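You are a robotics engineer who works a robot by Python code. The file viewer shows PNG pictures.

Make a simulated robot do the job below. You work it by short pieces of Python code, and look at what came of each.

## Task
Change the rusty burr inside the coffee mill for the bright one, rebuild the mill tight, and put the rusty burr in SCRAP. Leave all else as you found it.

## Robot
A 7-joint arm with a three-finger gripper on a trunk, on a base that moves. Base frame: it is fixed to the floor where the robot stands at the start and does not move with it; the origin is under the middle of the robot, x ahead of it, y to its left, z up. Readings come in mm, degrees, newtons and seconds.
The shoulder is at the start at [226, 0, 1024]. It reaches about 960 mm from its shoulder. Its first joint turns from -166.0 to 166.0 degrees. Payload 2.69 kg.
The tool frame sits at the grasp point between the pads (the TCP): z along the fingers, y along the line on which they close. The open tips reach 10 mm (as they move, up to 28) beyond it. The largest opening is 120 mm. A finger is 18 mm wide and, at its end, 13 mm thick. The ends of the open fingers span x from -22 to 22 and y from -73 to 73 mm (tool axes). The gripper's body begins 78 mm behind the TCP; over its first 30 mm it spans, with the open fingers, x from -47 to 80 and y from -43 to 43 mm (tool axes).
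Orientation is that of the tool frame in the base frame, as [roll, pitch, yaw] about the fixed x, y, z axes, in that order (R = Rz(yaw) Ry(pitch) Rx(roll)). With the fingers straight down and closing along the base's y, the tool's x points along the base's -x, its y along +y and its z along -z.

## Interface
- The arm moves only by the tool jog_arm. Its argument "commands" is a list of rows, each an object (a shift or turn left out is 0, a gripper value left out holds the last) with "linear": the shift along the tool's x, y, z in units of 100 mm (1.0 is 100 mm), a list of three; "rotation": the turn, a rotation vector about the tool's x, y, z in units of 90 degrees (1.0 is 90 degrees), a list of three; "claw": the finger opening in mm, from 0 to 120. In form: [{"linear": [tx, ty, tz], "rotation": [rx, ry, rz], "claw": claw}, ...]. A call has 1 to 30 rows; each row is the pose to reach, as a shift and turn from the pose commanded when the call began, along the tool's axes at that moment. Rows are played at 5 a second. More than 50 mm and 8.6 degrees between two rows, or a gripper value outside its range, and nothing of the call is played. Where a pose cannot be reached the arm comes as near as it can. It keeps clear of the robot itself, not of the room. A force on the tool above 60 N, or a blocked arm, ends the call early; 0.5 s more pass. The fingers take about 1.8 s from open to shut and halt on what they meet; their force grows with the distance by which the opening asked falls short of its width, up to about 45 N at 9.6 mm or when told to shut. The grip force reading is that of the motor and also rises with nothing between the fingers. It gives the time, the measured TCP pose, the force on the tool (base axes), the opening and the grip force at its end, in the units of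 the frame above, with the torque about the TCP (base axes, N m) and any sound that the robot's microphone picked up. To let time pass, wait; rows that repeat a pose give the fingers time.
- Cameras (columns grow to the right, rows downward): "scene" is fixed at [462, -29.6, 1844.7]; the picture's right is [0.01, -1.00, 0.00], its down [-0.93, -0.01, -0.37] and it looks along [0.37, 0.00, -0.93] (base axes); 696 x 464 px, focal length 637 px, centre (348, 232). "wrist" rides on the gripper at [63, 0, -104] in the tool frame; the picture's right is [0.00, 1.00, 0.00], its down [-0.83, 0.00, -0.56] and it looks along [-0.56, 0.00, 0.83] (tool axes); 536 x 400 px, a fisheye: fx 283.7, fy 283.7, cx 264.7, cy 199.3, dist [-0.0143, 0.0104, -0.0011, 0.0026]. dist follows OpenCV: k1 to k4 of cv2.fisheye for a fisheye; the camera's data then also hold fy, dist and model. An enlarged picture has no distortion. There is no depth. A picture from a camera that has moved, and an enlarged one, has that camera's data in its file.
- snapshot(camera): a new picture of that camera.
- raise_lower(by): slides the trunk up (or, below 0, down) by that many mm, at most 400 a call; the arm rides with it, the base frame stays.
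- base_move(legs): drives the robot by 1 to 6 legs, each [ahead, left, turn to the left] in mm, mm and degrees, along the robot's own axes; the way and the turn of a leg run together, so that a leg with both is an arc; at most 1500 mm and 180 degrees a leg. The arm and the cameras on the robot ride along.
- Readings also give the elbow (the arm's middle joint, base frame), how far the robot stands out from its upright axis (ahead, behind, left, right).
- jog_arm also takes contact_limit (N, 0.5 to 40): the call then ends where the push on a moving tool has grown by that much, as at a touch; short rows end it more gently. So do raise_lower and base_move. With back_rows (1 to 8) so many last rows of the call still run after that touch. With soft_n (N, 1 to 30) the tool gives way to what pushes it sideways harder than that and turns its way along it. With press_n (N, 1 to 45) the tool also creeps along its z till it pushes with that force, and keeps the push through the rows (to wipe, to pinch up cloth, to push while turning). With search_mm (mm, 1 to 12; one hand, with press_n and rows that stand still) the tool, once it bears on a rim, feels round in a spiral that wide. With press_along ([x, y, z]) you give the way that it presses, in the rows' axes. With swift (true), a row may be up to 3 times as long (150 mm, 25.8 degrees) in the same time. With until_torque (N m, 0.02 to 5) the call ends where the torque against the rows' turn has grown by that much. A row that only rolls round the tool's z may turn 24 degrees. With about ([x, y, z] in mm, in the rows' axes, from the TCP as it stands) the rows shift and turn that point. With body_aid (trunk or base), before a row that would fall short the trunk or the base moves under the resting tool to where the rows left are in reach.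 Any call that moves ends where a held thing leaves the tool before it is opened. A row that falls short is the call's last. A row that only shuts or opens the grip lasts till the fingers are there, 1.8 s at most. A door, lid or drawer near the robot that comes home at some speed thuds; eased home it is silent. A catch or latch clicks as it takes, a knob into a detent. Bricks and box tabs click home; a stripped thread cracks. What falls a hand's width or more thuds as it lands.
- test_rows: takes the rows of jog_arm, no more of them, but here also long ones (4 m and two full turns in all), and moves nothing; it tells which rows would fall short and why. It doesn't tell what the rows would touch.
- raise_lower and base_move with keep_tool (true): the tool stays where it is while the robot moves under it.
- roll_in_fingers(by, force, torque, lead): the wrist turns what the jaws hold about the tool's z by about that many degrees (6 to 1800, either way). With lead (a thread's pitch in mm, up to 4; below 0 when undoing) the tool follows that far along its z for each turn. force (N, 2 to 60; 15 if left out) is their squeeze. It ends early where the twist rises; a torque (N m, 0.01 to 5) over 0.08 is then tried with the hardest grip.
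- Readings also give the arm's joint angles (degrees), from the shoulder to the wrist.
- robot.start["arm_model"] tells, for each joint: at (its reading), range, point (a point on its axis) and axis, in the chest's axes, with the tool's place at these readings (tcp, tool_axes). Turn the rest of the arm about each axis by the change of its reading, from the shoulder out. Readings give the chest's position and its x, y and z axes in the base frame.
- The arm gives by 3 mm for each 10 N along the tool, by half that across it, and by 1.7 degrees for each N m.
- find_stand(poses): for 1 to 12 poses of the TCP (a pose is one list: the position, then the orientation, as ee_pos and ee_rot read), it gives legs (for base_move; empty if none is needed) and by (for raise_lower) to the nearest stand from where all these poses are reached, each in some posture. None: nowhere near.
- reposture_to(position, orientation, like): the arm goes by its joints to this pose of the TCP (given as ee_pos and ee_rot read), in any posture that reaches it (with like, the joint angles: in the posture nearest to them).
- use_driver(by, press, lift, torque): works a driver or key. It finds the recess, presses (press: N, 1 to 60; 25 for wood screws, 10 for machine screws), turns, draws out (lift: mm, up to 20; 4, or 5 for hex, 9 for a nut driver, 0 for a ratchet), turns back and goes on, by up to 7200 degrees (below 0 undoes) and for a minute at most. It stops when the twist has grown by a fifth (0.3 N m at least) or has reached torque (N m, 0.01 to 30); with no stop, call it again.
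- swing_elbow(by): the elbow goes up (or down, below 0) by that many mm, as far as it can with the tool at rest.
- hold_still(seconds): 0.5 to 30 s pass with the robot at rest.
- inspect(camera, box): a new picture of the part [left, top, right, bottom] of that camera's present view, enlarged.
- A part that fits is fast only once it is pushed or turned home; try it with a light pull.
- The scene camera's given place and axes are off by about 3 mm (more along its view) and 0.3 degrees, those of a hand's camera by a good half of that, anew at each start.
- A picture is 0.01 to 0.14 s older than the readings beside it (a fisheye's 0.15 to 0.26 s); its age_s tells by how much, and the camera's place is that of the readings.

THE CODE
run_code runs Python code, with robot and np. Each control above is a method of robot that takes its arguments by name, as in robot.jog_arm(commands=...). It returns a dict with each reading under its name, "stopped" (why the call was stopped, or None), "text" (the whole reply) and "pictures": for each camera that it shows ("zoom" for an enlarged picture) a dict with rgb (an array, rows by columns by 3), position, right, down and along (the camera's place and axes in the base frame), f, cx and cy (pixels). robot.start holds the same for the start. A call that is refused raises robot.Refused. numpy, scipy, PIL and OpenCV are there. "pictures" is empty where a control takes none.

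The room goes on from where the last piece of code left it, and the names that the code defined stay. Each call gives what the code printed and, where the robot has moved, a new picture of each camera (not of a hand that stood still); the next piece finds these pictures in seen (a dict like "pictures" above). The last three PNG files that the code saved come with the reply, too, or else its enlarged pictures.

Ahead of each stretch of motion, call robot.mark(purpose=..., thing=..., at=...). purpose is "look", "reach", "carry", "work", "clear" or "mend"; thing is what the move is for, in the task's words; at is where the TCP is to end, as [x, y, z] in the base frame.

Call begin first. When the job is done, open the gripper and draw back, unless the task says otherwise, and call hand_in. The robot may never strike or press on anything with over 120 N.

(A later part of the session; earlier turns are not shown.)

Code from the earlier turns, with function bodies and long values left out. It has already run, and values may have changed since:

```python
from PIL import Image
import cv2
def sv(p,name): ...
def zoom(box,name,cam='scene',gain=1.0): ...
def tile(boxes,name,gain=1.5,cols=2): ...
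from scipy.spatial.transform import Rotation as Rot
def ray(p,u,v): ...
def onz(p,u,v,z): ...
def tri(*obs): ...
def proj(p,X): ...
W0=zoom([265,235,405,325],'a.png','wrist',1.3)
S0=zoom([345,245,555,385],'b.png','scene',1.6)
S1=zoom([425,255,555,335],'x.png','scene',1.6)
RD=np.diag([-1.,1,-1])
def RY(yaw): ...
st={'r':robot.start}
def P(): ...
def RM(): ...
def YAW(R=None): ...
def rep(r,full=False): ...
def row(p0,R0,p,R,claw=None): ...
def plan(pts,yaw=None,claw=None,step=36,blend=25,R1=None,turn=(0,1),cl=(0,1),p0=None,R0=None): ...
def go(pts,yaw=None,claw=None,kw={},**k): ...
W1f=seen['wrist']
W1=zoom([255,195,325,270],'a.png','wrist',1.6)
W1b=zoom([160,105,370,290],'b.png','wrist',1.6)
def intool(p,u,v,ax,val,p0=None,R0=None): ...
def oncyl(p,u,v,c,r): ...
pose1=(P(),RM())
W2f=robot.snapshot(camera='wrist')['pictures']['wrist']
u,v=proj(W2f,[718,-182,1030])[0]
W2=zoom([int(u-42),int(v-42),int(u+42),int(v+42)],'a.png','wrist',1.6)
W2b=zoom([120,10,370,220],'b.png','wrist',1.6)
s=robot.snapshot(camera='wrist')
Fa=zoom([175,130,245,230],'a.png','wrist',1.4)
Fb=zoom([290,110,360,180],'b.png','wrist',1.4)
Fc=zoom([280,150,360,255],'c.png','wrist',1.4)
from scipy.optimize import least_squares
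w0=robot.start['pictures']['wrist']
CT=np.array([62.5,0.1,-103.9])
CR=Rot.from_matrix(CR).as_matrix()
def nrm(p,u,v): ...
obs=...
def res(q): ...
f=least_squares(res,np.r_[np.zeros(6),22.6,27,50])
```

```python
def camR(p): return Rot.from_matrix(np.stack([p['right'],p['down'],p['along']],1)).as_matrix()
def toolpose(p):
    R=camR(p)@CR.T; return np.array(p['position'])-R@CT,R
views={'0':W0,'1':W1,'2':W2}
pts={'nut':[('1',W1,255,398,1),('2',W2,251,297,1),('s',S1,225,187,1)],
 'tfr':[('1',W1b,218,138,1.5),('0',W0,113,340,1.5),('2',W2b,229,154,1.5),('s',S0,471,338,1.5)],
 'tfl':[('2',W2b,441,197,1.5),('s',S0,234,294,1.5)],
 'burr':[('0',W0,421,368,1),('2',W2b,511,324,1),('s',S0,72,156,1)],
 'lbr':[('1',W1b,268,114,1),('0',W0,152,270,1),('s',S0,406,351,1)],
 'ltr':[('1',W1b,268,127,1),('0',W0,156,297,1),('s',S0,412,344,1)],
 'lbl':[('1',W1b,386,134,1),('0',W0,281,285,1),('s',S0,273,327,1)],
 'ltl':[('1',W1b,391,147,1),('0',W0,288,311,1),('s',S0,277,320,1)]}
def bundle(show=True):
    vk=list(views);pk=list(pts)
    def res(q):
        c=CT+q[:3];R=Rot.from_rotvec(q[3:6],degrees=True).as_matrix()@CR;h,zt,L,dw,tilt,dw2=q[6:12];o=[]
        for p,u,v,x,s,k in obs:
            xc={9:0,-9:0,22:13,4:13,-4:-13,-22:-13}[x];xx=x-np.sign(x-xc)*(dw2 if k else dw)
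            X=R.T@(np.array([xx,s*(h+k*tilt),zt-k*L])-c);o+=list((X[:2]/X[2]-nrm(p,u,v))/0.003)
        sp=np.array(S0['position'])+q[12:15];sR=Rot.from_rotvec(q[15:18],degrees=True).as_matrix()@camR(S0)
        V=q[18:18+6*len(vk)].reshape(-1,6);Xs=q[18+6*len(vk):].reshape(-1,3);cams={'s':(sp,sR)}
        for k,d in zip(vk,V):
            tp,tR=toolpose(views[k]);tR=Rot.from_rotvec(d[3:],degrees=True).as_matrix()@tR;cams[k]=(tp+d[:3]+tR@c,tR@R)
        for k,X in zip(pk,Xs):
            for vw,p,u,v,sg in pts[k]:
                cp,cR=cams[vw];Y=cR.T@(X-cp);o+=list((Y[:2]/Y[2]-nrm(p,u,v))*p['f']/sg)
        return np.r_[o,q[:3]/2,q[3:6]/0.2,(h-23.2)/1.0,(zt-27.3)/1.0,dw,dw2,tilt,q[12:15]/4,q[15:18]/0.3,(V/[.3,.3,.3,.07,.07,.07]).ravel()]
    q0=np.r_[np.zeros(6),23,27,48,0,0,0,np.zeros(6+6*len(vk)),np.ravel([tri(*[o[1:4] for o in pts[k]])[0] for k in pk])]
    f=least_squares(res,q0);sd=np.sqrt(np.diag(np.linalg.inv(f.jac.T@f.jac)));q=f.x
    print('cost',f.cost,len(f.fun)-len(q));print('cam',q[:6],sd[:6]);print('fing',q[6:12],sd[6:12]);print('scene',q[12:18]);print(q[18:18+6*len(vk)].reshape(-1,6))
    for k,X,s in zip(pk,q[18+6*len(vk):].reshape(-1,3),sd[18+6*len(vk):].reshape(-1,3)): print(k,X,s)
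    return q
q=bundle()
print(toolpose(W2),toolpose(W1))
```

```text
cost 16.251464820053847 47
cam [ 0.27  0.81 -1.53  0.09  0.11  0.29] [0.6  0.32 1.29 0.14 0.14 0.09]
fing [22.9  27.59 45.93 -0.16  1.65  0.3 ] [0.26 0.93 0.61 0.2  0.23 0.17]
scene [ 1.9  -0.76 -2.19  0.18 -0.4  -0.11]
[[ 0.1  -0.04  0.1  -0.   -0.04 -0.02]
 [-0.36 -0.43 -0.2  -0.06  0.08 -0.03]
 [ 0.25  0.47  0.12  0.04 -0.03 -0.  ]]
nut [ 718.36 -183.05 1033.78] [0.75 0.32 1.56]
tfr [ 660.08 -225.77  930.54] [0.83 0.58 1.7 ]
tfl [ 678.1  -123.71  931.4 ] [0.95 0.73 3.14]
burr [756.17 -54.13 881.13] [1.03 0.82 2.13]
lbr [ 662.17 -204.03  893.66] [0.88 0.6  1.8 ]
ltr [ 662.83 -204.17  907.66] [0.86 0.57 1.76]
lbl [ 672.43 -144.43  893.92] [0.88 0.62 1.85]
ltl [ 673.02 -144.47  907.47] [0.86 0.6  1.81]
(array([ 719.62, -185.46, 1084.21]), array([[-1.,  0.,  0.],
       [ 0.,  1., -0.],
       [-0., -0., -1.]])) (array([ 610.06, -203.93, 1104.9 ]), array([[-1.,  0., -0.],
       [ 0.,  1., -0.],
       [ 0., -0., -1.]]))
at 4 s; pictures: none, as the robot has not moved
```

```python
import time
cal={'dc':q[:3].copy(),'dr':q[3:6].copy(),'sp':q[12:15].copy(),'sr':q[15:18].copy()}
def fix(p):
    p=dict(p)
    if p['position'][2]>1800:
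        R=Rot.from_rotvec(cal['sr'],degrees=True).as_matrix()@camR(p);c=np.array(p['position'])+cal['sp']
    else:
        tp,tR=toolpose(p);c=tp+tR@(CT+cal['dc']);R=tR@Rot.from_rotvec(cal['dr'],degrees=True).as_matrix()@CR
    p.update(position=c,right=R[:,0],down=R[:,1],along=R[:,2]);return p
def fixt(p):
    p=dict(p);R=Rot.from_rotvec(cal['dr'],degrees=True).as_matrix()@CR
    p.update(position=CT+cal['dc'],right=R[:,0],down=R[:,1],along=R[:,2]);return p
def settle(t=0.6):
    time.sleep(t);p=robot.snapshot(camera='wrist')['pictures']['wrist'];tp,tR=toolpose(p)
    st['r']=dict(st['r']);st['r']['ee_pos']=tp;st['r']['ee_rot']=Rot.from_matrix(tR).as_euler('xyz',degrees=True)
    print('  settled',tp,'yaw %.2f'%YAW(),(tR[:2,2]*57.3).round(2));return p
settle(0)
r=go([[718.4,-183.0,1055.0]],0,None,step=12)
settle()
W3=zoom([215,100,315,200],'a.png','wrist',1.5)
print(proj(fixt(W3),[[0,0,21],[0,0,27.6]]))
```

```text
settled [ 719.62 -185.46 1084.21] yaw -0.05 [ 0.01 -0.  ]
t 4.8 pos [717.2, -180.3, 1055.1] yaw 0.1 z-axis [0.3 0. ] F [-0.3, 0.0, 0.0] T [0.0, -0.02, -0.02] w 45.3 g 0.0 j7 115.8 stop None
  | joints allow a turn about the tool's z of: [50.0, -290.0]
  settled [ 718.36 -184.6  1055.76] yaw -0.10 [0.14 0.01]
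[[257.31 348.68]
 [257.69 319.43]]
at 5 s; pictures: scene, wrist, a.png
```

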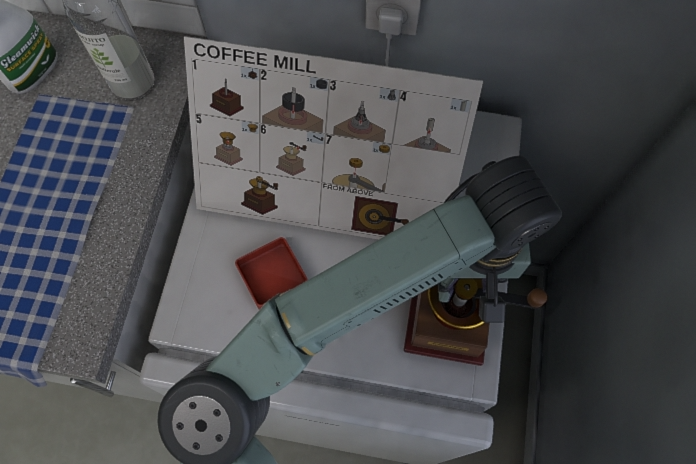

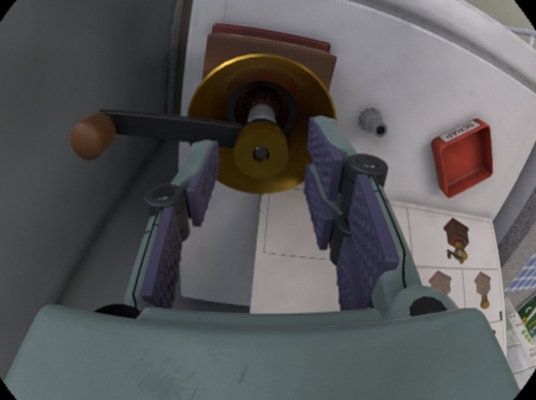

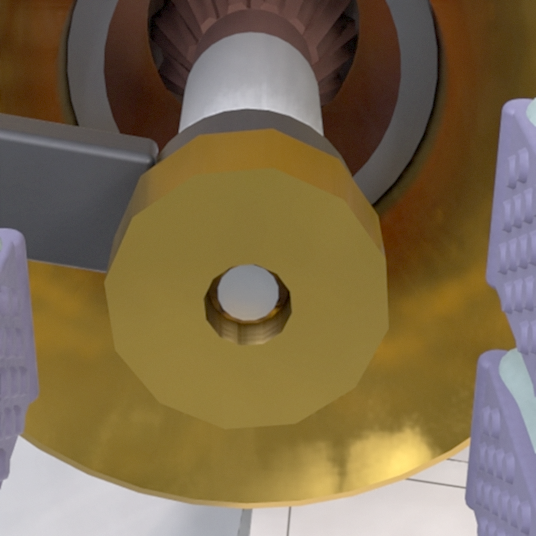

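```python
print(toolpose(W3)[0],toolpose(seen['wrist'])[0])
settle(0)
W3=zoom([215,100,315,200],'a.png','wrist',1.5)
print(proj(fixt(W3),[[0,0,21],[0,0,27.6]]))
settle(1.0)
S3=zoom([430,255,520,315],'b.png','scene',1.8)
```

```text
[ 718.36 -184.6  1055.76] [ 718.36 -184.6  1055.76]
  settled [ 718.36 -184.6  1055.76] yaw -0.10 [0.14 0.01]
[[257.31 348.68]
 [257.69 319.43]]
  settled [ 718.36 -184.6  1055.76] yaw -0.10 [0.14 0.01]
at 5 s; pictures: a.png, b.png
```

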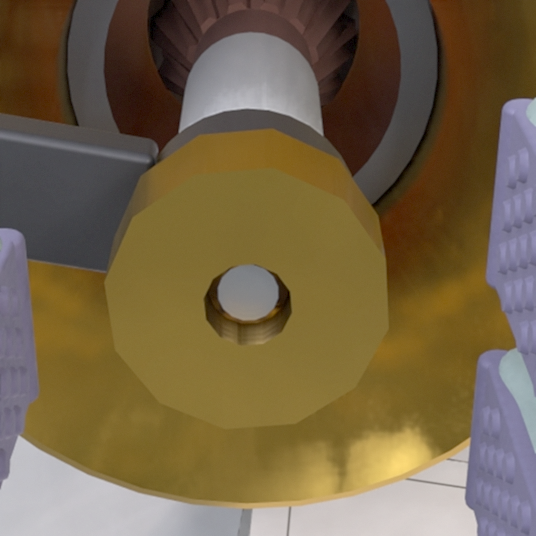

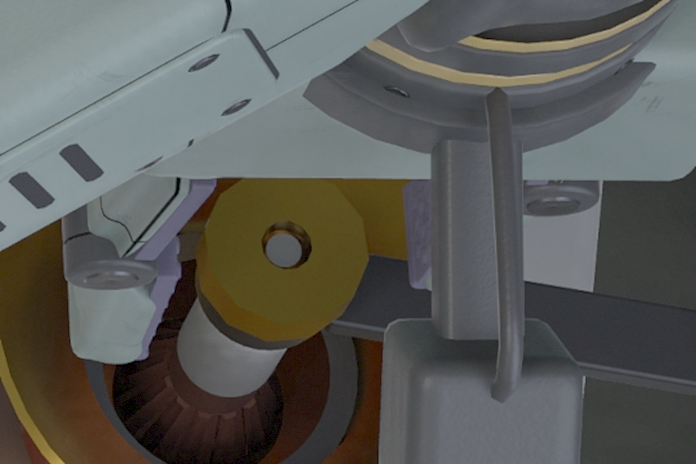

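```python
def comp(c,p0,R0,p1,R1):
    return c[0]+c[1]@(R0.T@(np.array(p1)-p0)), c[1]@R0.T@R1
c0=(np.array([382.9,-273.9,1056.6]),RD)
c1=(np.array([610,-205,1105.]),RD)
c2=comp(c1,*pose1,[718,-182,1085],RD)
c3=comp(c2,*toolpose(W2),[718.4,-183,1055],RD)
for c in (c1,c2,c3): print(c[0],YAW(c[1]),c[1][:2,2]*57.3)
def at(p,c):
    p=dict(p);R=c[1]@Rot.from_rotvec(cal['dr'],degrees=True).as_matrix()@CR
    p.update(position=c[0]+c[1]@(CT+cal['dc']),right=R[:,0],down=R[:,1],along=R[:,2]);return p
print(tri((at(W1,c1),255,398),(at(W2,c2),251,297)),tri((at(W1,c1),255,398),(at(W3,c3),248,304)))
W3f=robot.snapshot(camera='wrist')['pictures']['wrist']
W3b=zoom([120,10,400,220],'a.png','wrist',1.6)
def up(p,name,box=None,k=3,gain=1.5):
    im=Image.fromarray((255*(p['rgb']/255.)**(1/gain)).astype('uint8'))
    if box: im=im.crop(box)
    im.resize((im.width*k,im.height*k),Image.BICUBIC).save(name)
up(W1f,'b.png',(136,0,536,300),3);up(W2f,'c.png',(136,0,536,300),3)
```

```text
[ 610. -205. 1105.] 0.0 [0. 0.]
[ 719.57 -184.37 1085.52] -0.0003490670909424018 [0.2 0.1]
[ 718.44 -181.86 1056.31] 0.04723187690045761 [0.19 0.1 ]
(array([ 718.1, -182.9, 1035.4]), [0.5, 0.5]) (array([ 710.4, -183.4, 1043.1]), [0.9, 0.9])
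at 5 s; pictures: a.png, b.png, c.png
```

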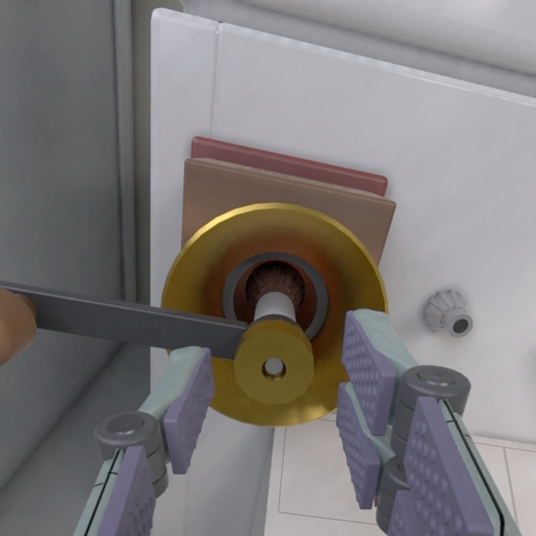

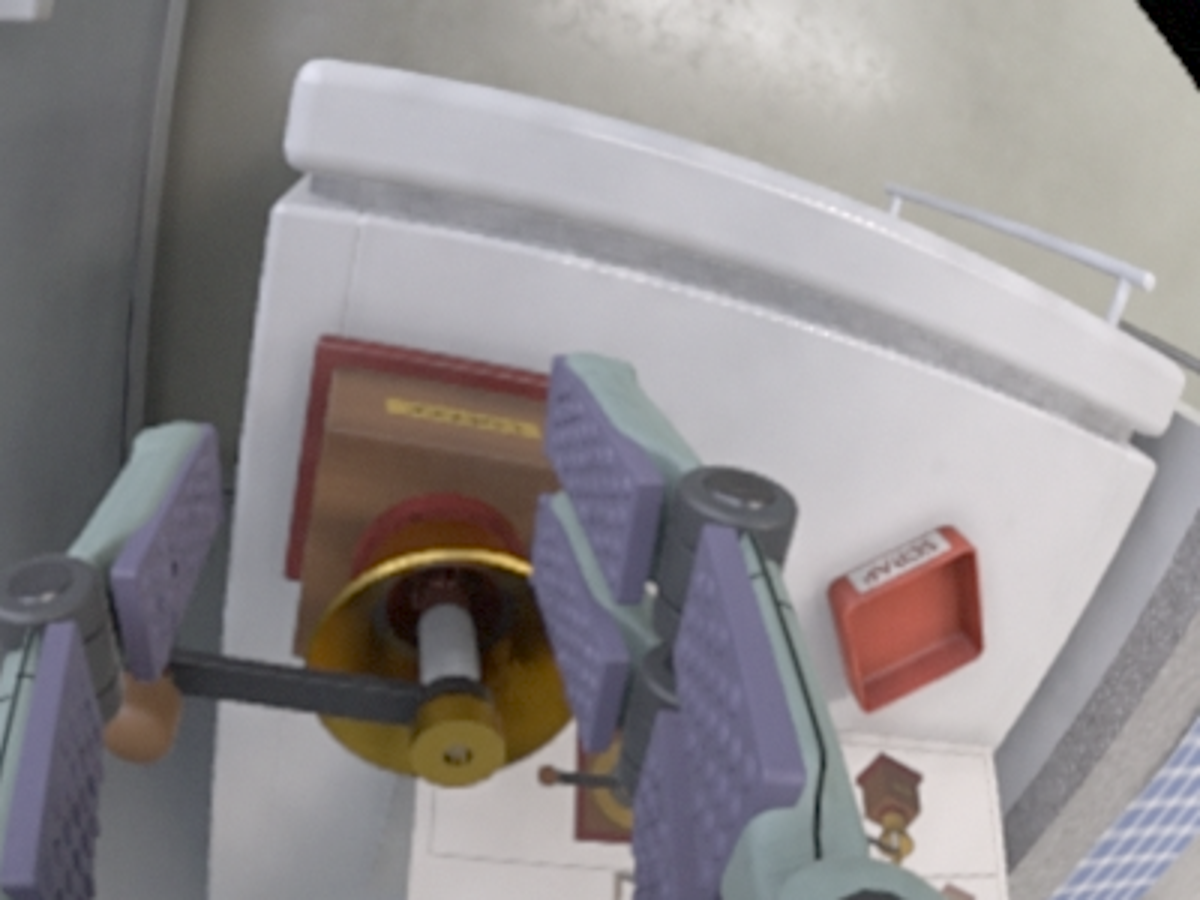

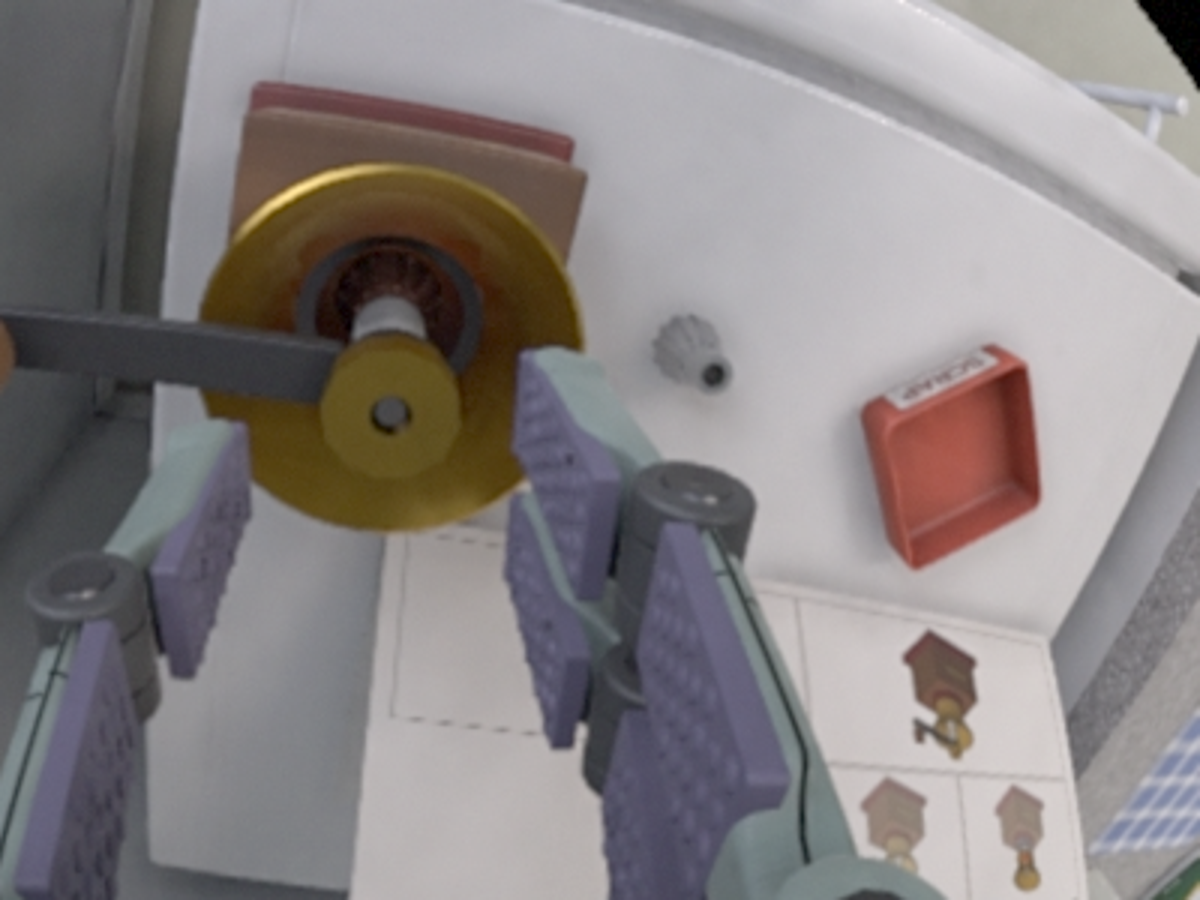

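```python
from scipy.ndimage import map_coordinates,gaussian_filter
from scipy.optimize import minimize
def ring(c,r,n=0,ph=0,a=None):
    a=np.radians(np.arange(0,360,2.)) if a is None else np.radians(a)
    rr=r*np.ones_like(a) if not n else r*np.cos(np.pi/n)/np.cos((a-np.radians(ph))%(2*np.pi/n)-np.pi/n)
    return np.stack([c[0]+rr*np.cos(a),c[1]+rr*np.sin(a),c[2]+0*a],1)
def fitring(p,c,r,n=0,a=None,fixr=False,sig=(4,2,1.2)):
    im=255*(p['rgb']/255.)**(1/1.5);best=None
    sc=np.linalg.norm(np.array(c)-p['position'])/p['f']
    G={s:[gaussian_filter(im[...,k],s) for k in range(3)] for s in sig}
    def cost(x,s):
        rr=r if fixr else x[2]
        A=proj(p,ring([x[0],x[1],c[2]],rr+sc*s,n,x[3]*5,a));B=proj(p,ring([x[0],x[1],c[2]],rr-sc*s,n,x[3]*5,a))
        d=np.stack([map_coordinates(g,[A[:,1],A[:,0]],order=1,mode='nearest')-map_coordinates(g,[B[:,1],B[:,0]],order=1,mode='nearest') for g in G[s]],1)
        return -np.sqrt(np.linalg.norm(d,axis=1)+0.5).mean()
    for ph in (np.arange(0,360/n,120/n) if n else [0]):
        x=np.array([c[0],c[1],r,ph/5])
        for s in sig:
            f=minimize(cost,x,args=(s,),method='Nelder-Mead',options={'initial_simplex':np.vstack([x,x+np.diag([sc*s,sc*s,sc*s,0.5])]),'xatol':0.005,'fatol':1e-4});x=f.x
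        if best is None or f.fun<best.fun: best=f
    x=best.x;return np.array([x[0],x[1],c[2]]),(r if fixr else x[2]),x[3]*5
def draw(p,curves,gain=1.5):
    im=np.ascontiguousarray((255*(p['rgb']/255.)**(1/gain)).astype('uint8'))
    for k,C in enumerate(curves):
        for u,v in proj(p,C)[::2]:
            if 0<=u<im.shape[1]-1 and 0<=v<im.shape[0]-1: cv2.circle(im,(int(round(u)),int(round(v))),1,[(255,0,0),(0,255,0),(0,255,255),(255,0,255)][k%4],-1)
    return im
def mosaic(ims,name,cols=2):
    H=max(i.shape[0] for i in ims);W=max(i.shape[1] for i in ims);rows=(len(ims)+cols-1)//cols
    o=np.zeros((H*rows,W*min(cols,len(ims)),3),'uint8')
    for k,i in enumerate(ims): o[(k//cols)*H:(k//cols)*H+i.shape[0],(k%cols)*W:(k%cols)*W+i.shape[1]]=i
    Image.fromarray(o).save(name)
ims=[]
for nm,p,uv in [('S1',fix(S1),(225,187)),('S3',fix(S3),(286,244)),('W1',fix(W1),(255,398)),('W2',fix(W2),(251,295)),('W3',fix(W3),(248,302))]:
    c,r_,ph=fitring(p,onz(p,*uv,1036),13.8,12);print(nm,c,r_,ph%30,'cam z',p['position'][2]);ims.append(draw(p,[ring(c,r_,12,ph)]))
mosaic(ims,'a.png',3)
```

```text
S1 [ 715.79 -181.92 1036.  ] 15.707902496413665 16.41957827154402 cam z 1842.5110962293916
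S3 [ 714.5  -179.25 1036.  ] 15.719372180343168 13.689585287665924 cam z 1842.5110962293916
W1 [ 717.3  -182.74 1036.  ] 13.935550403676567 19.79726661281822 cam z 1210.5276374155571
W2 [ 717.24 -183.64 1036.  ] 13.733814857083402 20.04240598743226 cam z 1189.6287882818262
W3 [ 713.22 -185.5  1036.  ] 13.651817190470165 19.864975149588282 cam z 1161.0283016282813
at 5 s; pictures: none, as the robot has not moved
```

View /workdir/runs/start0/a.png

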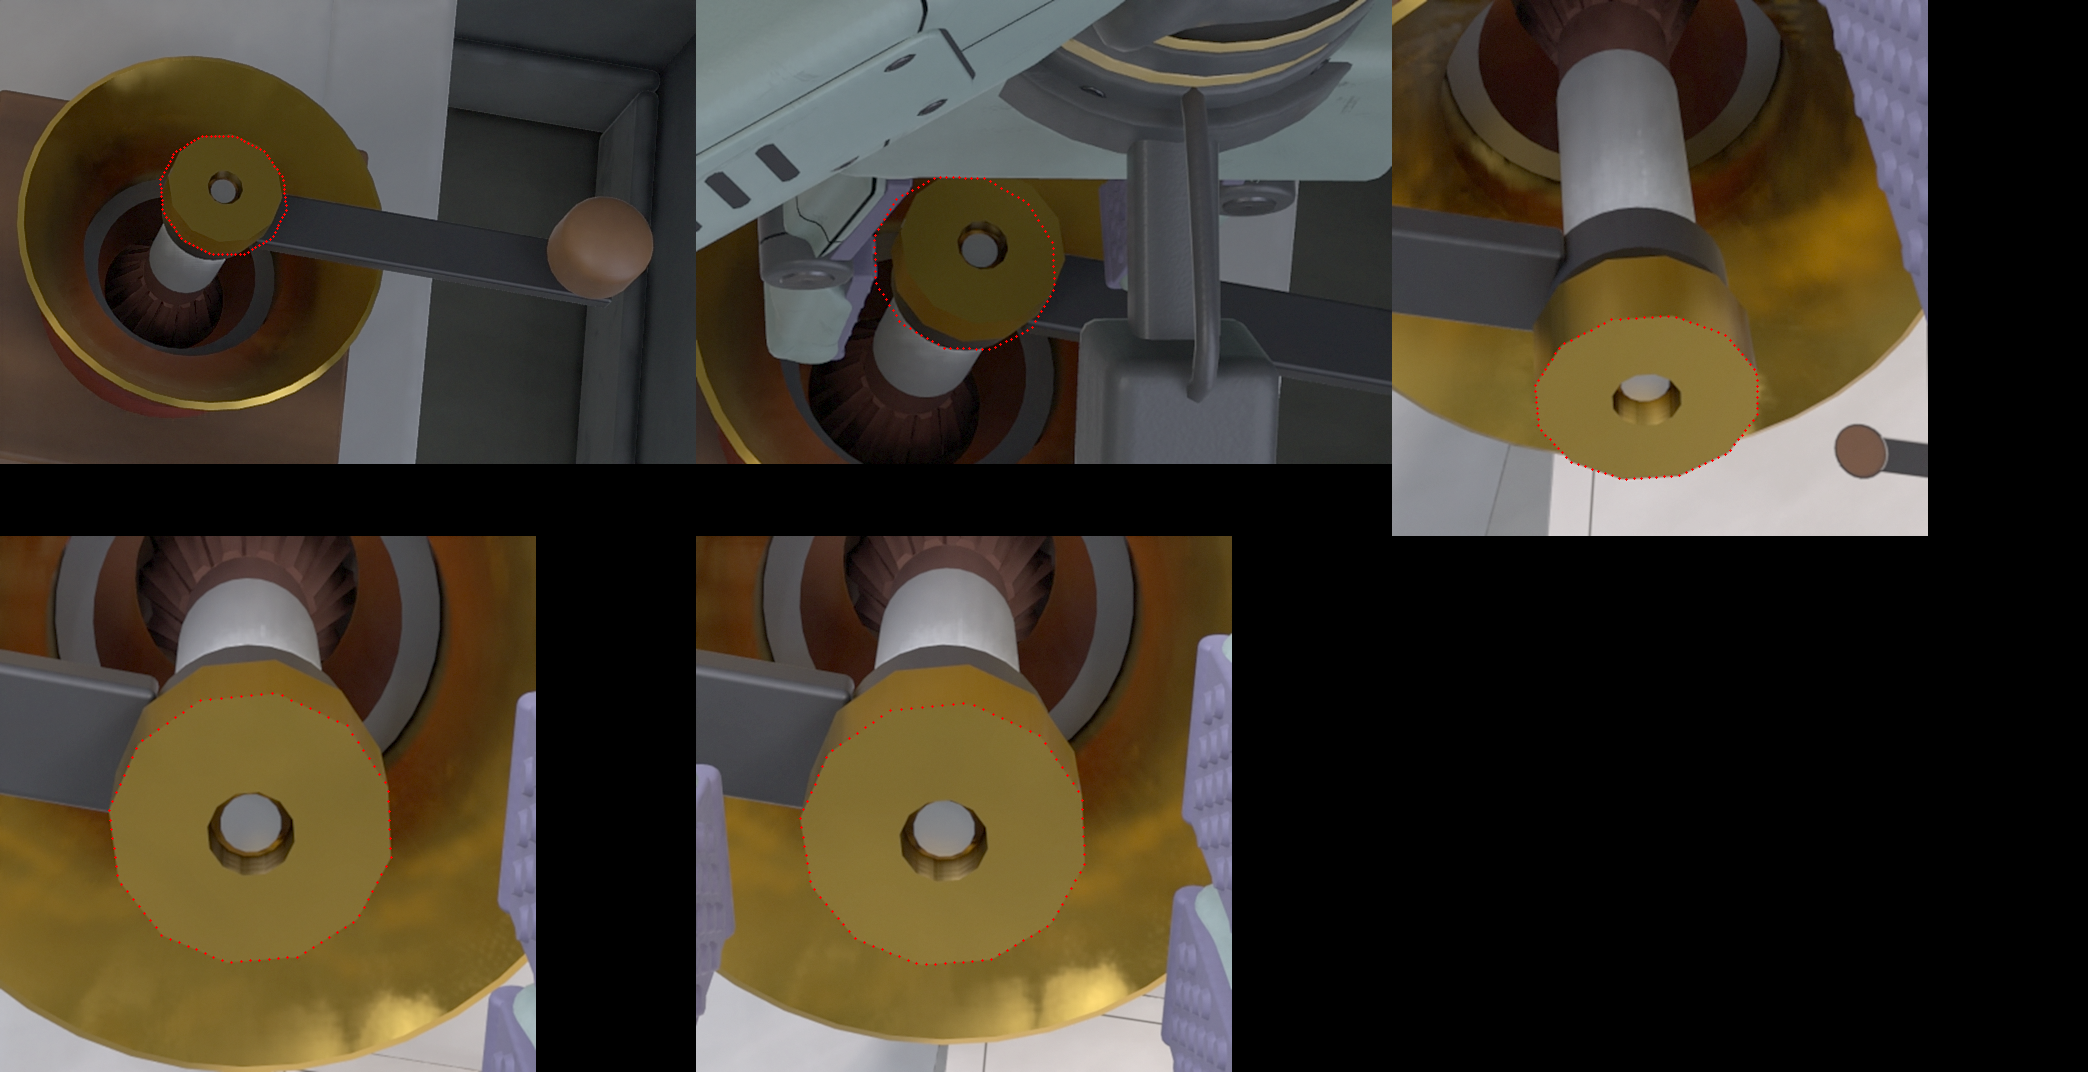

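```python
def cropup(p,box,k):
    q_=dict(p);im=Image.fromarray(p['rgb']).crop(box);q_['rgb']=np.array(im.resize((im.width*k,im.height*k),Image.BICUBIC))
    q_['f']=p['f']*k;q_['cx']=(p['cx']-box[0]+.5)*k-.5;q_['cy']=(p['cy']-box[1]+.5)*k-.5
    if 'fy' in p:q_['fy']=p['fy']*k
    return q_
ims=[]
for p,uv,box,k in [(fix(S1),(225,187),(145,115,305,275),4),(fix(S3),(286,244),(180,150,393,363),3)]:
    c=onz(p,*uv,1033);pp=cropup(p,box,k)
    pp['rgb']=np.clip((pp['rgb'].astype(float)-5)*3.2,0,255).astype('uint8')
    ims.append(draw(pp,[ring(c,14,12,20,np.arange(20,380,5))],1.0))
mosaic(ims,'a.png')
```

```text
at 5 s; pictures: a.png
```

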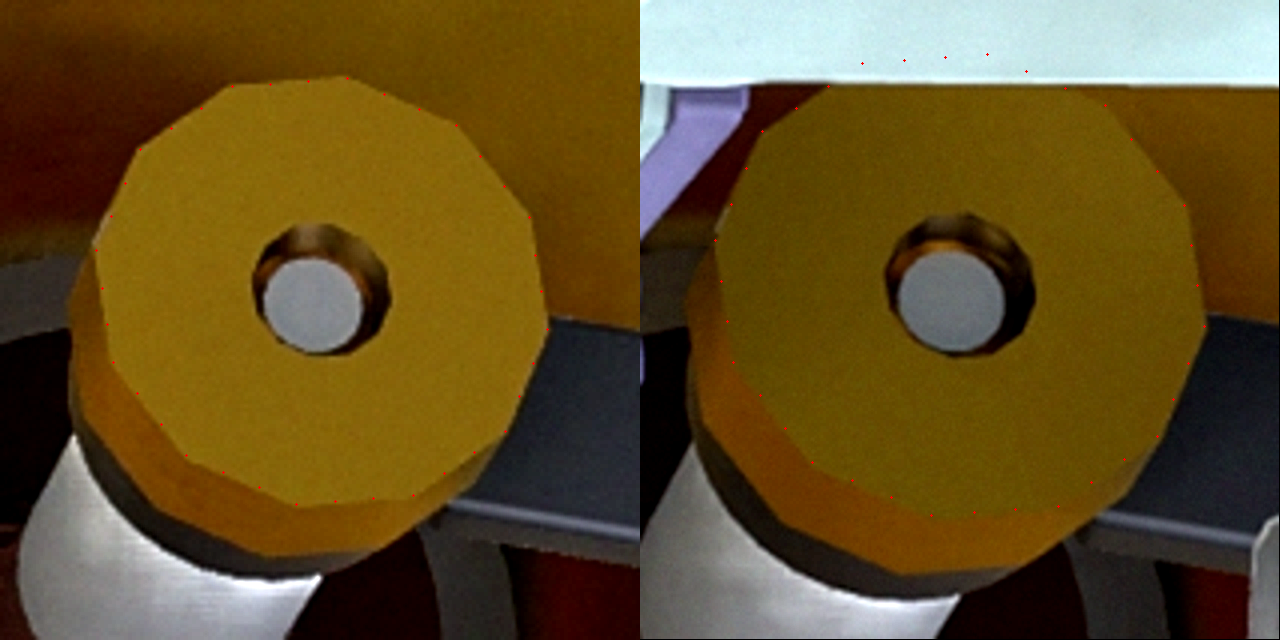

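```python
def locate(p,uv,z,r,n=0,a=None,usesize=True,sig=(4,2,1.2)):
    pt=fixt(p);c,r_,ph=fitring(pt,onz(pt,*uv,z),r,n,a,sig=sig);im=draw(pt,[ring(c,r_,n,ph,a)])
    c2=pt['position']+(c-pt['position'])*r/r_
    print('  in tool',c,'r %.2f'%r_,'-> by size',c2,'phase %.1f'%(ph%(360/n) if n else 0));return (c2 if usesize else c),im
c,im=locate(W3,(248,302),22.5,14,12)
cmd=[c3[0].copy(),c3[1].copy()]
def jog(rows,**kw):
    r=rep(robot.jog_arm(commands=rows,**kw));l=rows[-1]
    if r['stopped'] is None and not any(k in kw for k in('press_n','soft_n')):
        cmd[0]=cmd[0]+cmd[1]@np.array(l.get('linear',[0,0,0]))*100;cmd[1]=cmd[1]@Rot.from_rotvec(np.array(l.get('rotation',[0,0,0]))*90,degrees=True).as_matrix()
        print('  cmd',cmd[0],'yaw %.2f'%YAW(cmd[1]))
    else: print('  (cmd not updated)')
    return r
def go(pts,yaw=None,claw=None,kw={},**k):
    return jog(plan(pts,yaw,claw,p0=cmd[0],R0=cmd[1],**k),**kw)
def look(X,half=50,name='x.png'):
    u,v=proj(fixt(w0),X)[0]
    return zoom([max(0,int(u-half)),max(0,int(v-half)),min(536,int(u+half)),min(400,int(v+half))],name,'wrist',1.5)
go([cmd[0]+cmd[1]@np.array([c[0],c[1],c[2]-21.0])],0)
settle()
W4=look([0,0,21]);c,im=locate(W4,proj(fixt(W4),[0,0,21])[0],21,14,12,sig=(8,4,2,1.2));mosaic([im],'a.png')
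```

```text
in tool [ 3.93 -0.95 22.5 ] r 13.94 -> by size [ 3.68 -0.96 23.04] phase 9.9
t 5.3 pos [716.3, -182.9, 1053.9] yaw 0.1 z-axis [0.3 0. ] F [0.4, 0.2, 0.1] T [0.02, -0.02, -0.01] w 45.3 g 0.0 j7 115.1 stop None
  | joints allow a turn about the tool's z of: [60.0, -290.0]
  cmd [ 714.77 -182.82 1054.26] yaw 0.00
  settled [ 714.09 -184.46 1053.63] yaw -0.05 [ 0.21 -0.  ]
  in tool [ 3.18 -0.87 21.  ] r 13.99 -> by size [ 3.12 -0.87 21.13] phase 10.2
at 5 s; pictures: scene, wrist, x.png, a.png
```

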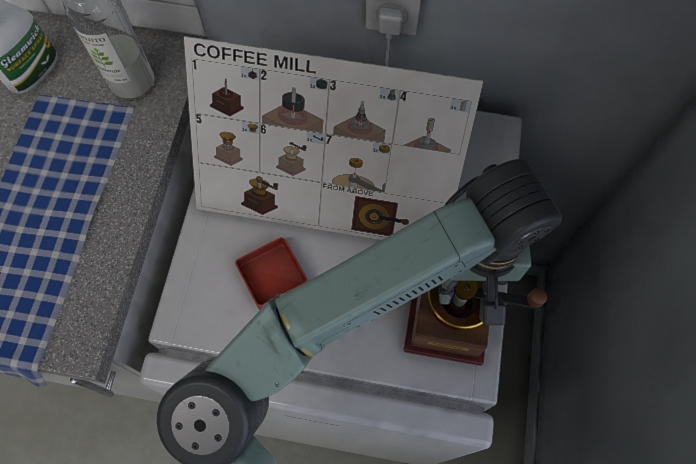

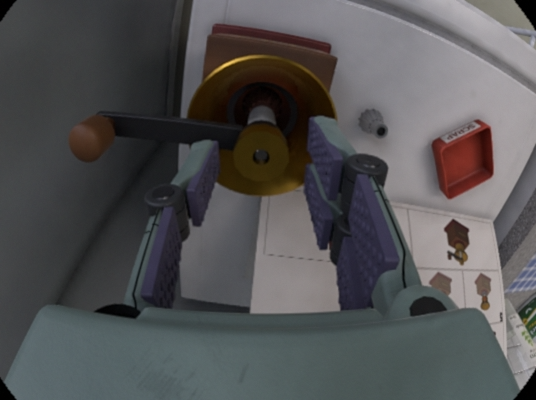

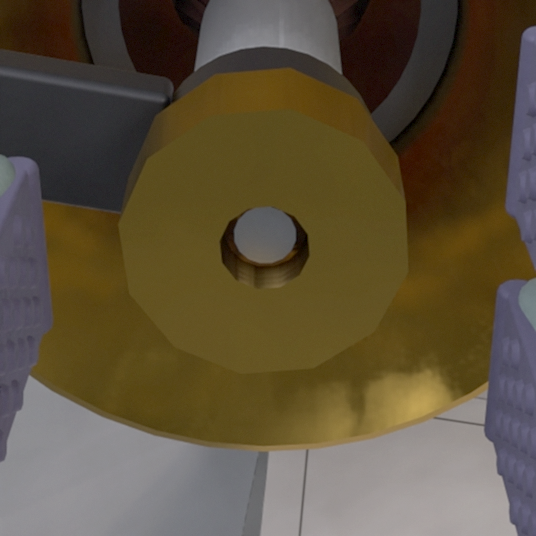

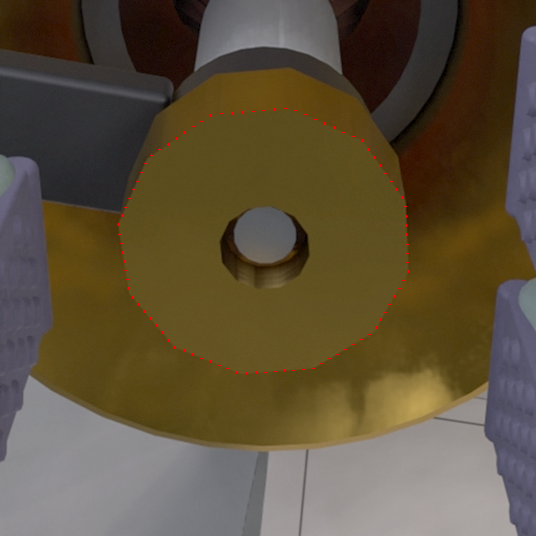

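```python
print(st['r']['text'])
S4=zoom([430,255,520,315],'x.png','scene',1.8)
W4f=robot.snapshot(camera='wrist')['pictures']['wrist'];print(W4f['age_s'],W4['age_s'],toolpose(W4f)[0])
def shift(a,b,box):
    A=cv2.cvtColor(a['rgb'],cv2.COLOR_RGB2GRAY).astype('float32');B=cv2.cvtColor(b['rgb'],cv2.COLOR_RGB2GRAY).astype('float32')
    T=A[box[1]:box[3],box[0]:box[2]];M=cv2.matchTemplate(B,T,cv2.TM_CCOEFF_NORMED);_,mx,_,l=cv2.minMaxLoc(M)
    w=np.array([[1,0,l[0]],[0,1,l[1]]],'float32')
    try: _,w=cv2.findTransformECC(T,B,w,cv2.MOTION_TRANSLATION,(3,50,1e-5),None,1)
    except Exception as e: pass
    return w[:,2]-box[:2],mx
for n,b in [('knuckle L',(60,250,165,300)),('knuckle R',(520,180,600,220)),('cam',(380,310,480,380)),('wrist',(300,60,420,130)),('nut',(255,215,320,275))]: print(n,shift(S3,S4,b))
for n,b in [('burr',(350,100,395,145)),('tray',(425,110,500,200)),('nut',(245,140,277,170)),('skirting',(140,100,185,190)),('board',(415,215,490,300))]: print(n,shift(W3f,W4f,b))
mosaic([draw(S3,[]),draw(S4,[])],'a.png')
```

```text
time: 5.3
ee_pos: [716.3, -182.9, 1053.9]
ee_rot: [180.0, 0.3, -179.9]
wrist_force: [0.4, 0.2, 0.1]
ft_torque: [0.02, -0.02, -0.01]
width: 45.3
grip_force: 0.0
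joint angles: [-24.8, 111.2, 72.8, 83.3, 70.1, 108.4, 115.1]
elbow: [541.1, 107.9, 1165.3]
joints allow a turn about the tool's z of: [60.0, -290.0]
trunk travel left (down, up): [-601.0, 12.0]
robot x, y, heading: [4.7, 7.8, -0.2]
stands out: [763.0, 306.0, 306.0, 306.0]
chest position: [126.1, 0.0, 1023.7]
chest axes: [[1.0, 0.0, 0.0], [0.0, 1.0, 0.0], [0.0, 0.0, 1.0]]
0.213 0.213 [ 714.09 -184.46 1053.63]
knuckle L (array([ 4.42, 17.67]), 0.9863263964653015)
knuckle R (array([-0.23, 17.95]), 0.8322482109069824)
cam (array([ 4.5 , 19.92]), 0.9210147261619568)
wrist (array([ 2.17, 19.53]), 0.9781935214996338)
nut (array([-0.01, -0.02]), 0.9916373491287231)
burr (array([0.58, 1.03]), 0.9926019310951233)
tray (array([0.72, 1.13]), 0.9974473714828491)
nut (array([-0.12,  2.61]), 0.8930723667144775)
skirting (array([-0.36,  1.33]), 0.9776356220245361)
board (array([0.41, 1.16]), 0.9902715086936951)
at 5 s; pictures: x.png, a.png
```

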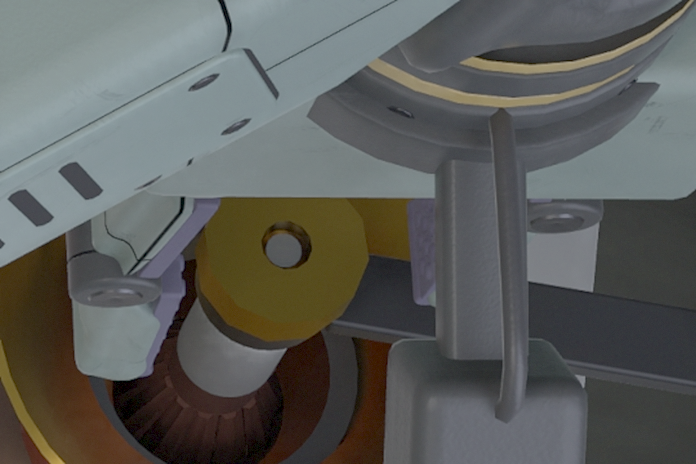

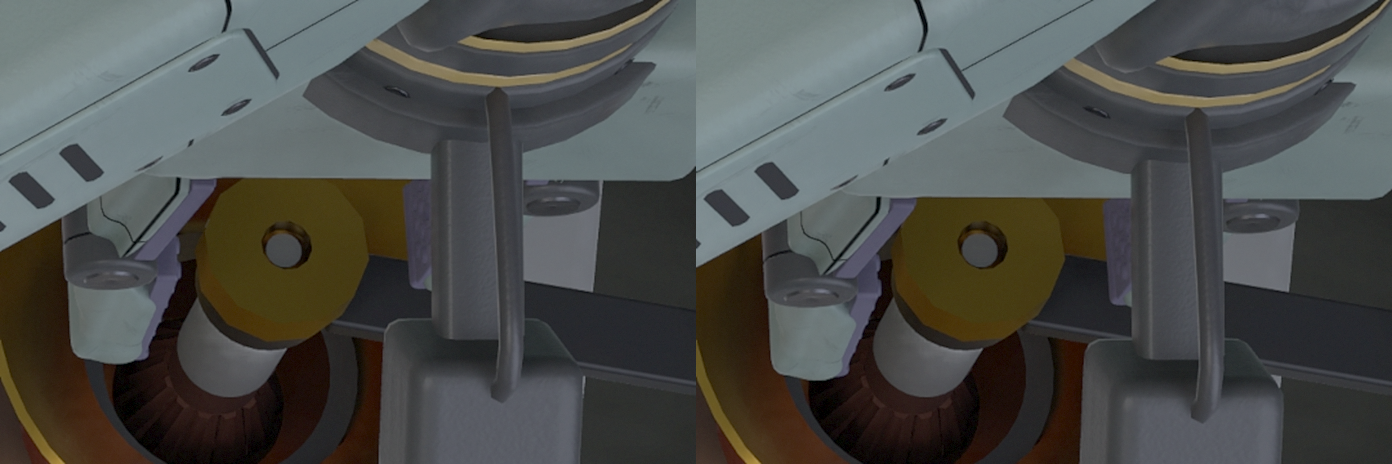

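```python
for i in range(3):
    rep(robot.hold_still(seconds=0.5))
    W4=look([0,0,21]);c,im=locate(W4,proj(fixt(W4),[1,0,21])[0],21,14,12,sig=(8,4,2,1.2));print(toolpose(W4)[0])
mosaic([im],'a.png')
```

```text
t 5.8 pos [716.3, -182.8, 1054.0] yaw 0.1 z-axis [0.3 0. ] F [0.3, -0.4, 0.4] T [0.02, 0.02, -0.02] w 45.3 g 0.0 j7 115.1 stop None
  | mean force: [-0.29, 0.0, 0.25]
  in tool [ 0.01  0.09 21.  ] r 14.15 -> by size [ 0.69  0.1  19.64] phase 9.9
[ 714.14 -184.37 1053.8 ]
t 6.3 pos [716.3, -182.8, 1054.0] yaw 0.1 z-axis [0.3 0. ] F [0.2, 0.6, -0.3] T [-0.04, 0.0, 0.03] w 45.3 g 0.0 j7 115.1 stop None
  | mean force: [0.04, -0.01, 0.09]
  in tool [ 0.03  0.08 21.  ] r 14.15 -> by size [ 0.69  0.09 19.68] phase 9.9
[ 714.14 -184.36 1053.8 ]
t 6.8 pos [716.3, -182.8, 1054.0] yaw 0.1 z-axis [0.3 0. ] F [-0.3, -0.4, 0.3] T [0.01, 0.0, 0.0] w 45.3 g 0.0 j7 115.1 stop None
  | mean force: [0.17, -0.06, 0.34]
  in tool [ 0.01  0.1  21.  ] r 14.14 -> by size [ 0.65  0.11 19.71] phase 10.1
[ 714.14 -184.36 1053.8 ]
at 7 s; pictures: scene, wrist, x.png, a.png
```

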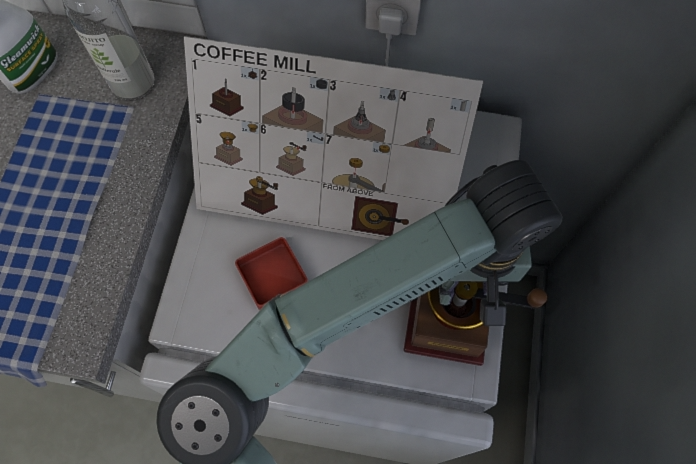

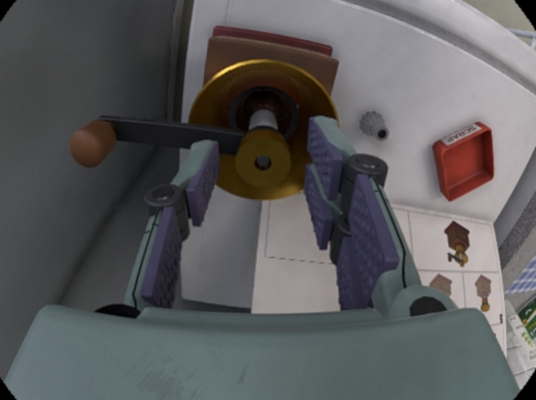

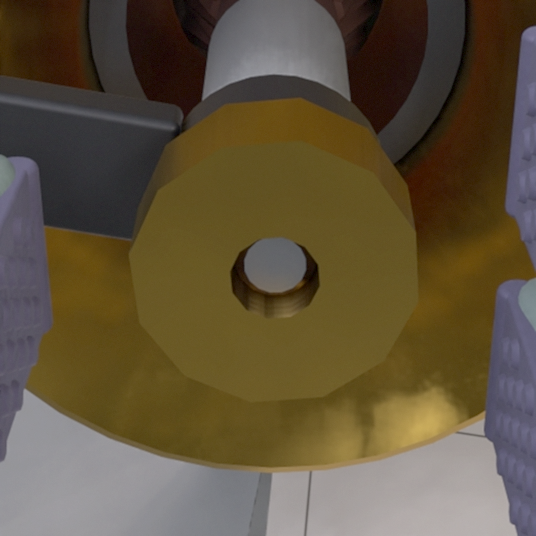

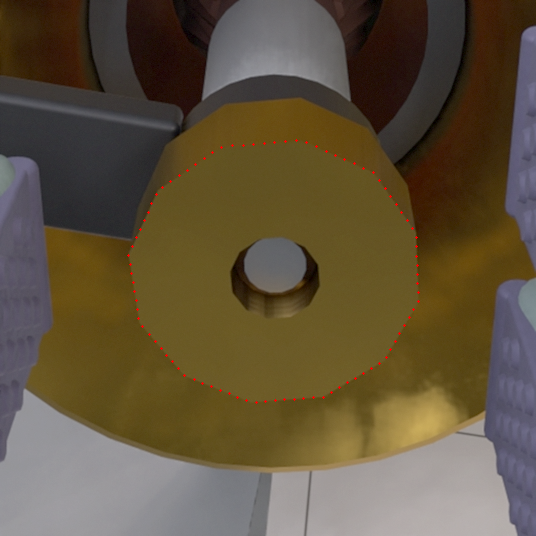

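```python
c4=(cmd[0].copy(),cmd[1].copy())
W4b=zoom([120,10,400,220],'a.png','wrist',1.6)
W4c=zoom([340,85,520,215],'b.png','wrist',1.4)
W4d=zoom([55,90,260,190],'c.png','wrist',1.8)
pt=fixt(W4)
vt=onz(pt,305,141,c[2]);o,d=ray(pt,300,99);print(vt,o+d*(vt[0]-o[0])/d[0])
```

```text
[14.33  2.88 19.71] [14.33  2.54 30.64]
at 7 s; pictures: a.png, b.png, c.png
```

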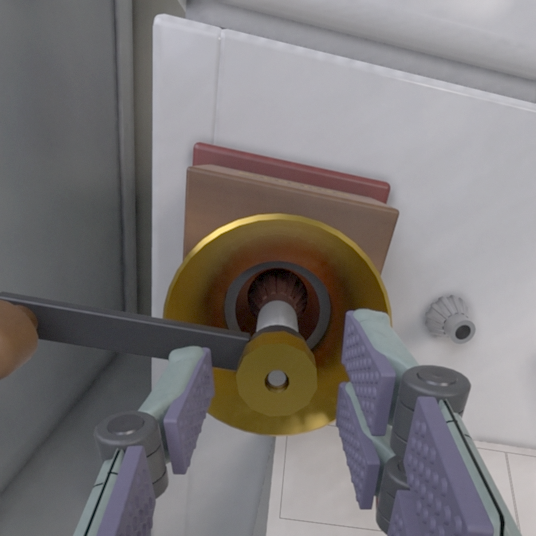

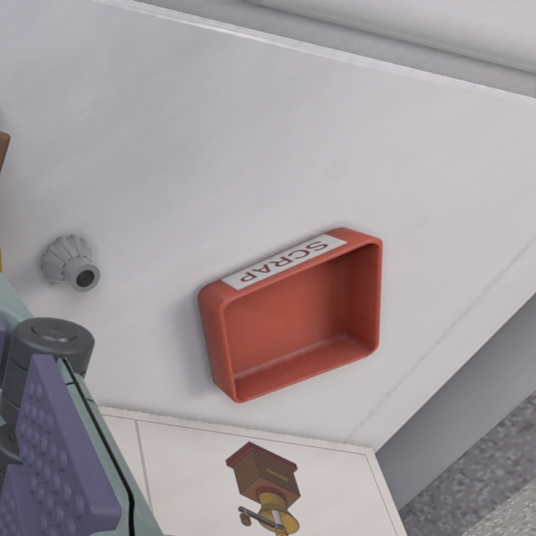

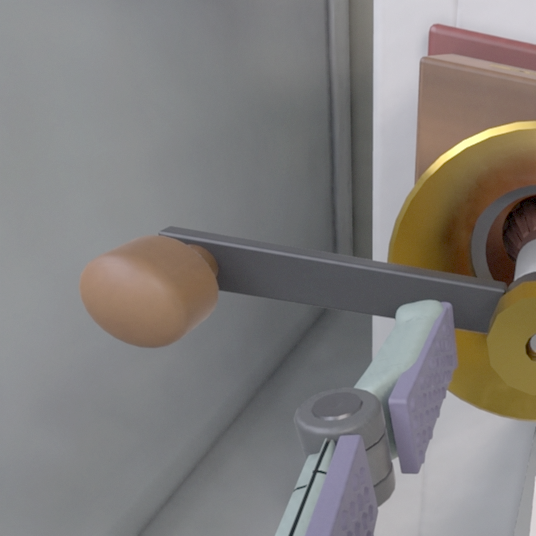

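```python
St=dict(S0);St.update(f=2688.7,cx=518.8,cy=29.5)
views={'0':(c0,.4,.05),'1':(c1,3,.3),'2':(c2,3,.3),'4':(c4,.7,.12)}
pts['nut']=[('1',W1,255,398,1),('2',W2,251,297,1),('s',S1,225,187,1),('4',W4,*proj(fixt(W4),c)[0],1)]
pts['tfr'].append(('4',W4b,187,168,1));pts['tfl'].append(('4',W4b,399,211,1));pts['burr'].append(('4',W4c,85,278,1))
pts['sl1']=[('4',W4c,221,279,1),('s',St,325,275,1.5)];pts['sl2']=[('4',W4c,237,290,1),('s',St,321,262,1.5)]
pts['sl3']=[('4',W4c,326,233,1),('s',St,183,350,1.5)];pts['sl4']=[('4',W4c,347,243,1),('s',St,178,337,1.5)]
pts['seam']=[('4',W4b,221,30,1.5),('2',W2b,264,14,1.5),('0',W0,128,80,2)]
rn=14/(c[2]-fixt(W4)['position'][2])
def bundle():
    vk=list(views);pk=list(pts)
    def res(q):
        c=CT+q[:3];R=Rot.from_rotvec(q[3:6],degrees=True).as_matrix()@CR;h,zt,L,dw,tilt,dw2=q[6:12];o=[]
        for p,u,v,x,s,k in obs:
            xc={9:0,-9:0,22:13,4:13,-4:-13,-22:-13}[x];xx=x-np.sign(x-xc)*(dw2 if k else dw)
            X=R.T@(np.array([xx,s*(h+k*tilt),zt-k*L])-c);o+=list((X[:2]/X[2]-nrm(p,u,v))/0.003)
        sp=np.array(S0['position'])+q[12:15];sR=Rot.from_rotvec(q[15:18],degrees=True).as_matrix()@camR(S0)
        V=q[18:18+6*len(vk)].reshape(-1,6);Xs=q[18+6*len(vk):].reshape(-1,3);cams={'s':(sp,sR)}
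        for k,d in zip(vk,V):
            (tp,tR),s1,s2=views[k];tR=Rot.from_rotvec(d[3:],degrees=True).as_matrix()@tR;cams[k]=(tp+d[:3]+tR@c,tR@R);o+=list(d[:3]/s1)+list(d[3:]/s2)
        for k,X in zip(pk,Xs):
            for vw,p,u,v,sg in pts[k]:
                cp,cR=cams[vw];Y=cR.T@(X-cp);o+=list((Y[:2]/Y[2]-nrm(p,u,v))*p['f']/sg)
        o.append((cams['4'][0][2]-Xs[0][2]-14/rn)/0.4)
        return np.r_[o,q[:3]/2,q[3:6]/0.2,(h-23.2)/1.0,(zt-27.3)/1.0,dw,dw2,tilt,q[12:15]/4,q[15:18]/0.3]
    q0=np.r_[np.zeros(6),23,27,48,0,0,0,np.zeros(6+6*len(vk)),np.ravel([tri(*[o[1:4] for o in pts[k]])[0] for k in pk])]
    f=least_squares(res,q0);sd=np.sqrt(np.diag(np.linalg.inv(f.jac.T@f.jac)));q=f.x
    print('cost',f.cost,len(f.fun)-len(q));print('cam',q[:6],sd[:6]);print('fing',q[6:12],sd[6:12]);print('scene',q[12:18]);print(q[18:18+6*len(vk)].reshape(-1,6))
    for k,X,s in zip(pk,q[18+6*len(vk):].reshape(-1,3),sd[18+6*len(vk):].reshape(-1,3)): print(k,X,s)
    return q
q=bundle()
cal={'dc':q[:3].copy(),'dr':q[3:6].copy(),'sp':q[12:15].copy(),'sr':q[15:18].copy()}
c,im=locate(W4,proj(fixt(W4),[1,0,21])[0],21,14,12,sig=(8,4,2,1.2))
```

```text
cost 13.315234673666582 63
cam [ 0.4   0.27 -1.29 -0.03 -0.    0.  ] [0.6  0.32 1.3  0.14 0.14 0.11]
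fing [22.88 27.51 45.75 -0.15  1.65  0.29] [0.26 0.93 0.61 0.2  0.23 0.17]
scene [ 1.62  0.91 -1.8   0.09 -0.17 -0.12]
[[ 0.01 -0.04  0.04 -0.   -0.    0.  ]
 [-4.52 -0.04  0.24 -0.03  0.25  0.02]
 [-4.37 -0.2   1.57 -0.06  0.2  -0.01]
 [ 0.39  0.12 -0.16  0.03 -0.06 -0.  ]]
nut [ 714.73 -182.55 1034.05] [0.91 0.59 1.43]
tfr [ 655.59 -224.8   933.62] [0.99 0.69 1.69]
tfl [ 672.91 -123.4   934.32] [1.05 0.82 2.69]
burr [750.65 -53.92 884.81] [1.28 0.96 2.09]
lbr [ 657.22 -203.23  897.66] [1.14 0.72 1.81]
ltr [ 657.94 -203.4   911.41] [1.12 0.7  1.77]
lbl [ 667.46 -144.05  897.58] [1.13 0.75 1.84]
ltl [ 668.1 -144.1  910.9] [1.11 0.73 1.8 ]
sl1 [761.9   49.76 854.19] [1.5  1.43 2.79]
sl2 [762.51  50.12 870.58] [1.47 1.41 2.66]
sl3 [731.83 102.35 854.77] [1.44 1.59 2.69]
sl4 [732.8  102.33 871.19] [1.42 1.56 2.57]
seam [ 592.33 -213.6   844.78] [1.14 0.91 2.02]
  in tool [-0.05  0.14 21.  ] r 14.14 -> by size [ 0.57  0.15 19.76] phase 9.8
at 7 s; pictures: none, as the robot has not moved
```

```python
robot.mark(purpose='work',thing='nut of the coffee mill',at=[715,-183,1054])
jog([{'claw':14}])
W5=look([0,0,21],name='a.png')
jog([{'rotation':[0,0,-a/90]} for a in (3,7,12,18,24)],until_torque=1.0)
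S5=zoom([390,245,560,375],'b.png','scene',1.6)
```

```text
t 8.0 pos [716.3, -182.9, 1054.0] yaw -0.0 z-axis [0.3 0. ] F [-1.1, -0.4, 0.1] T [-0.05, 0.0, 0.0] w 27.1 g 44.9 j7 115.2 stop None
  | mean force: [0.25, -0.06, 0.07]
  | joints allow a turn about the tool's z of: [60.0, -290.0]
  cmd [ 714.77 -182.82 1054.26] yaw 0.00
t 9.4 pos [716.4, -182.7, 1054.0] yaw 23.8 z-axis [0.18 0.08] F [0.0, 0.1, -0.3] T [-0.04, 0.03, -0.03] w 27.1 g 45.2 j7 92.1 stop None
  | joints allow a turn about the tool's z of: [80.0, -270.0]
  cmd [ 714.77 -182.82 1054.26] yaw 24.00
at 9 s; pictures: scene, wrist, a.png, b.png
```

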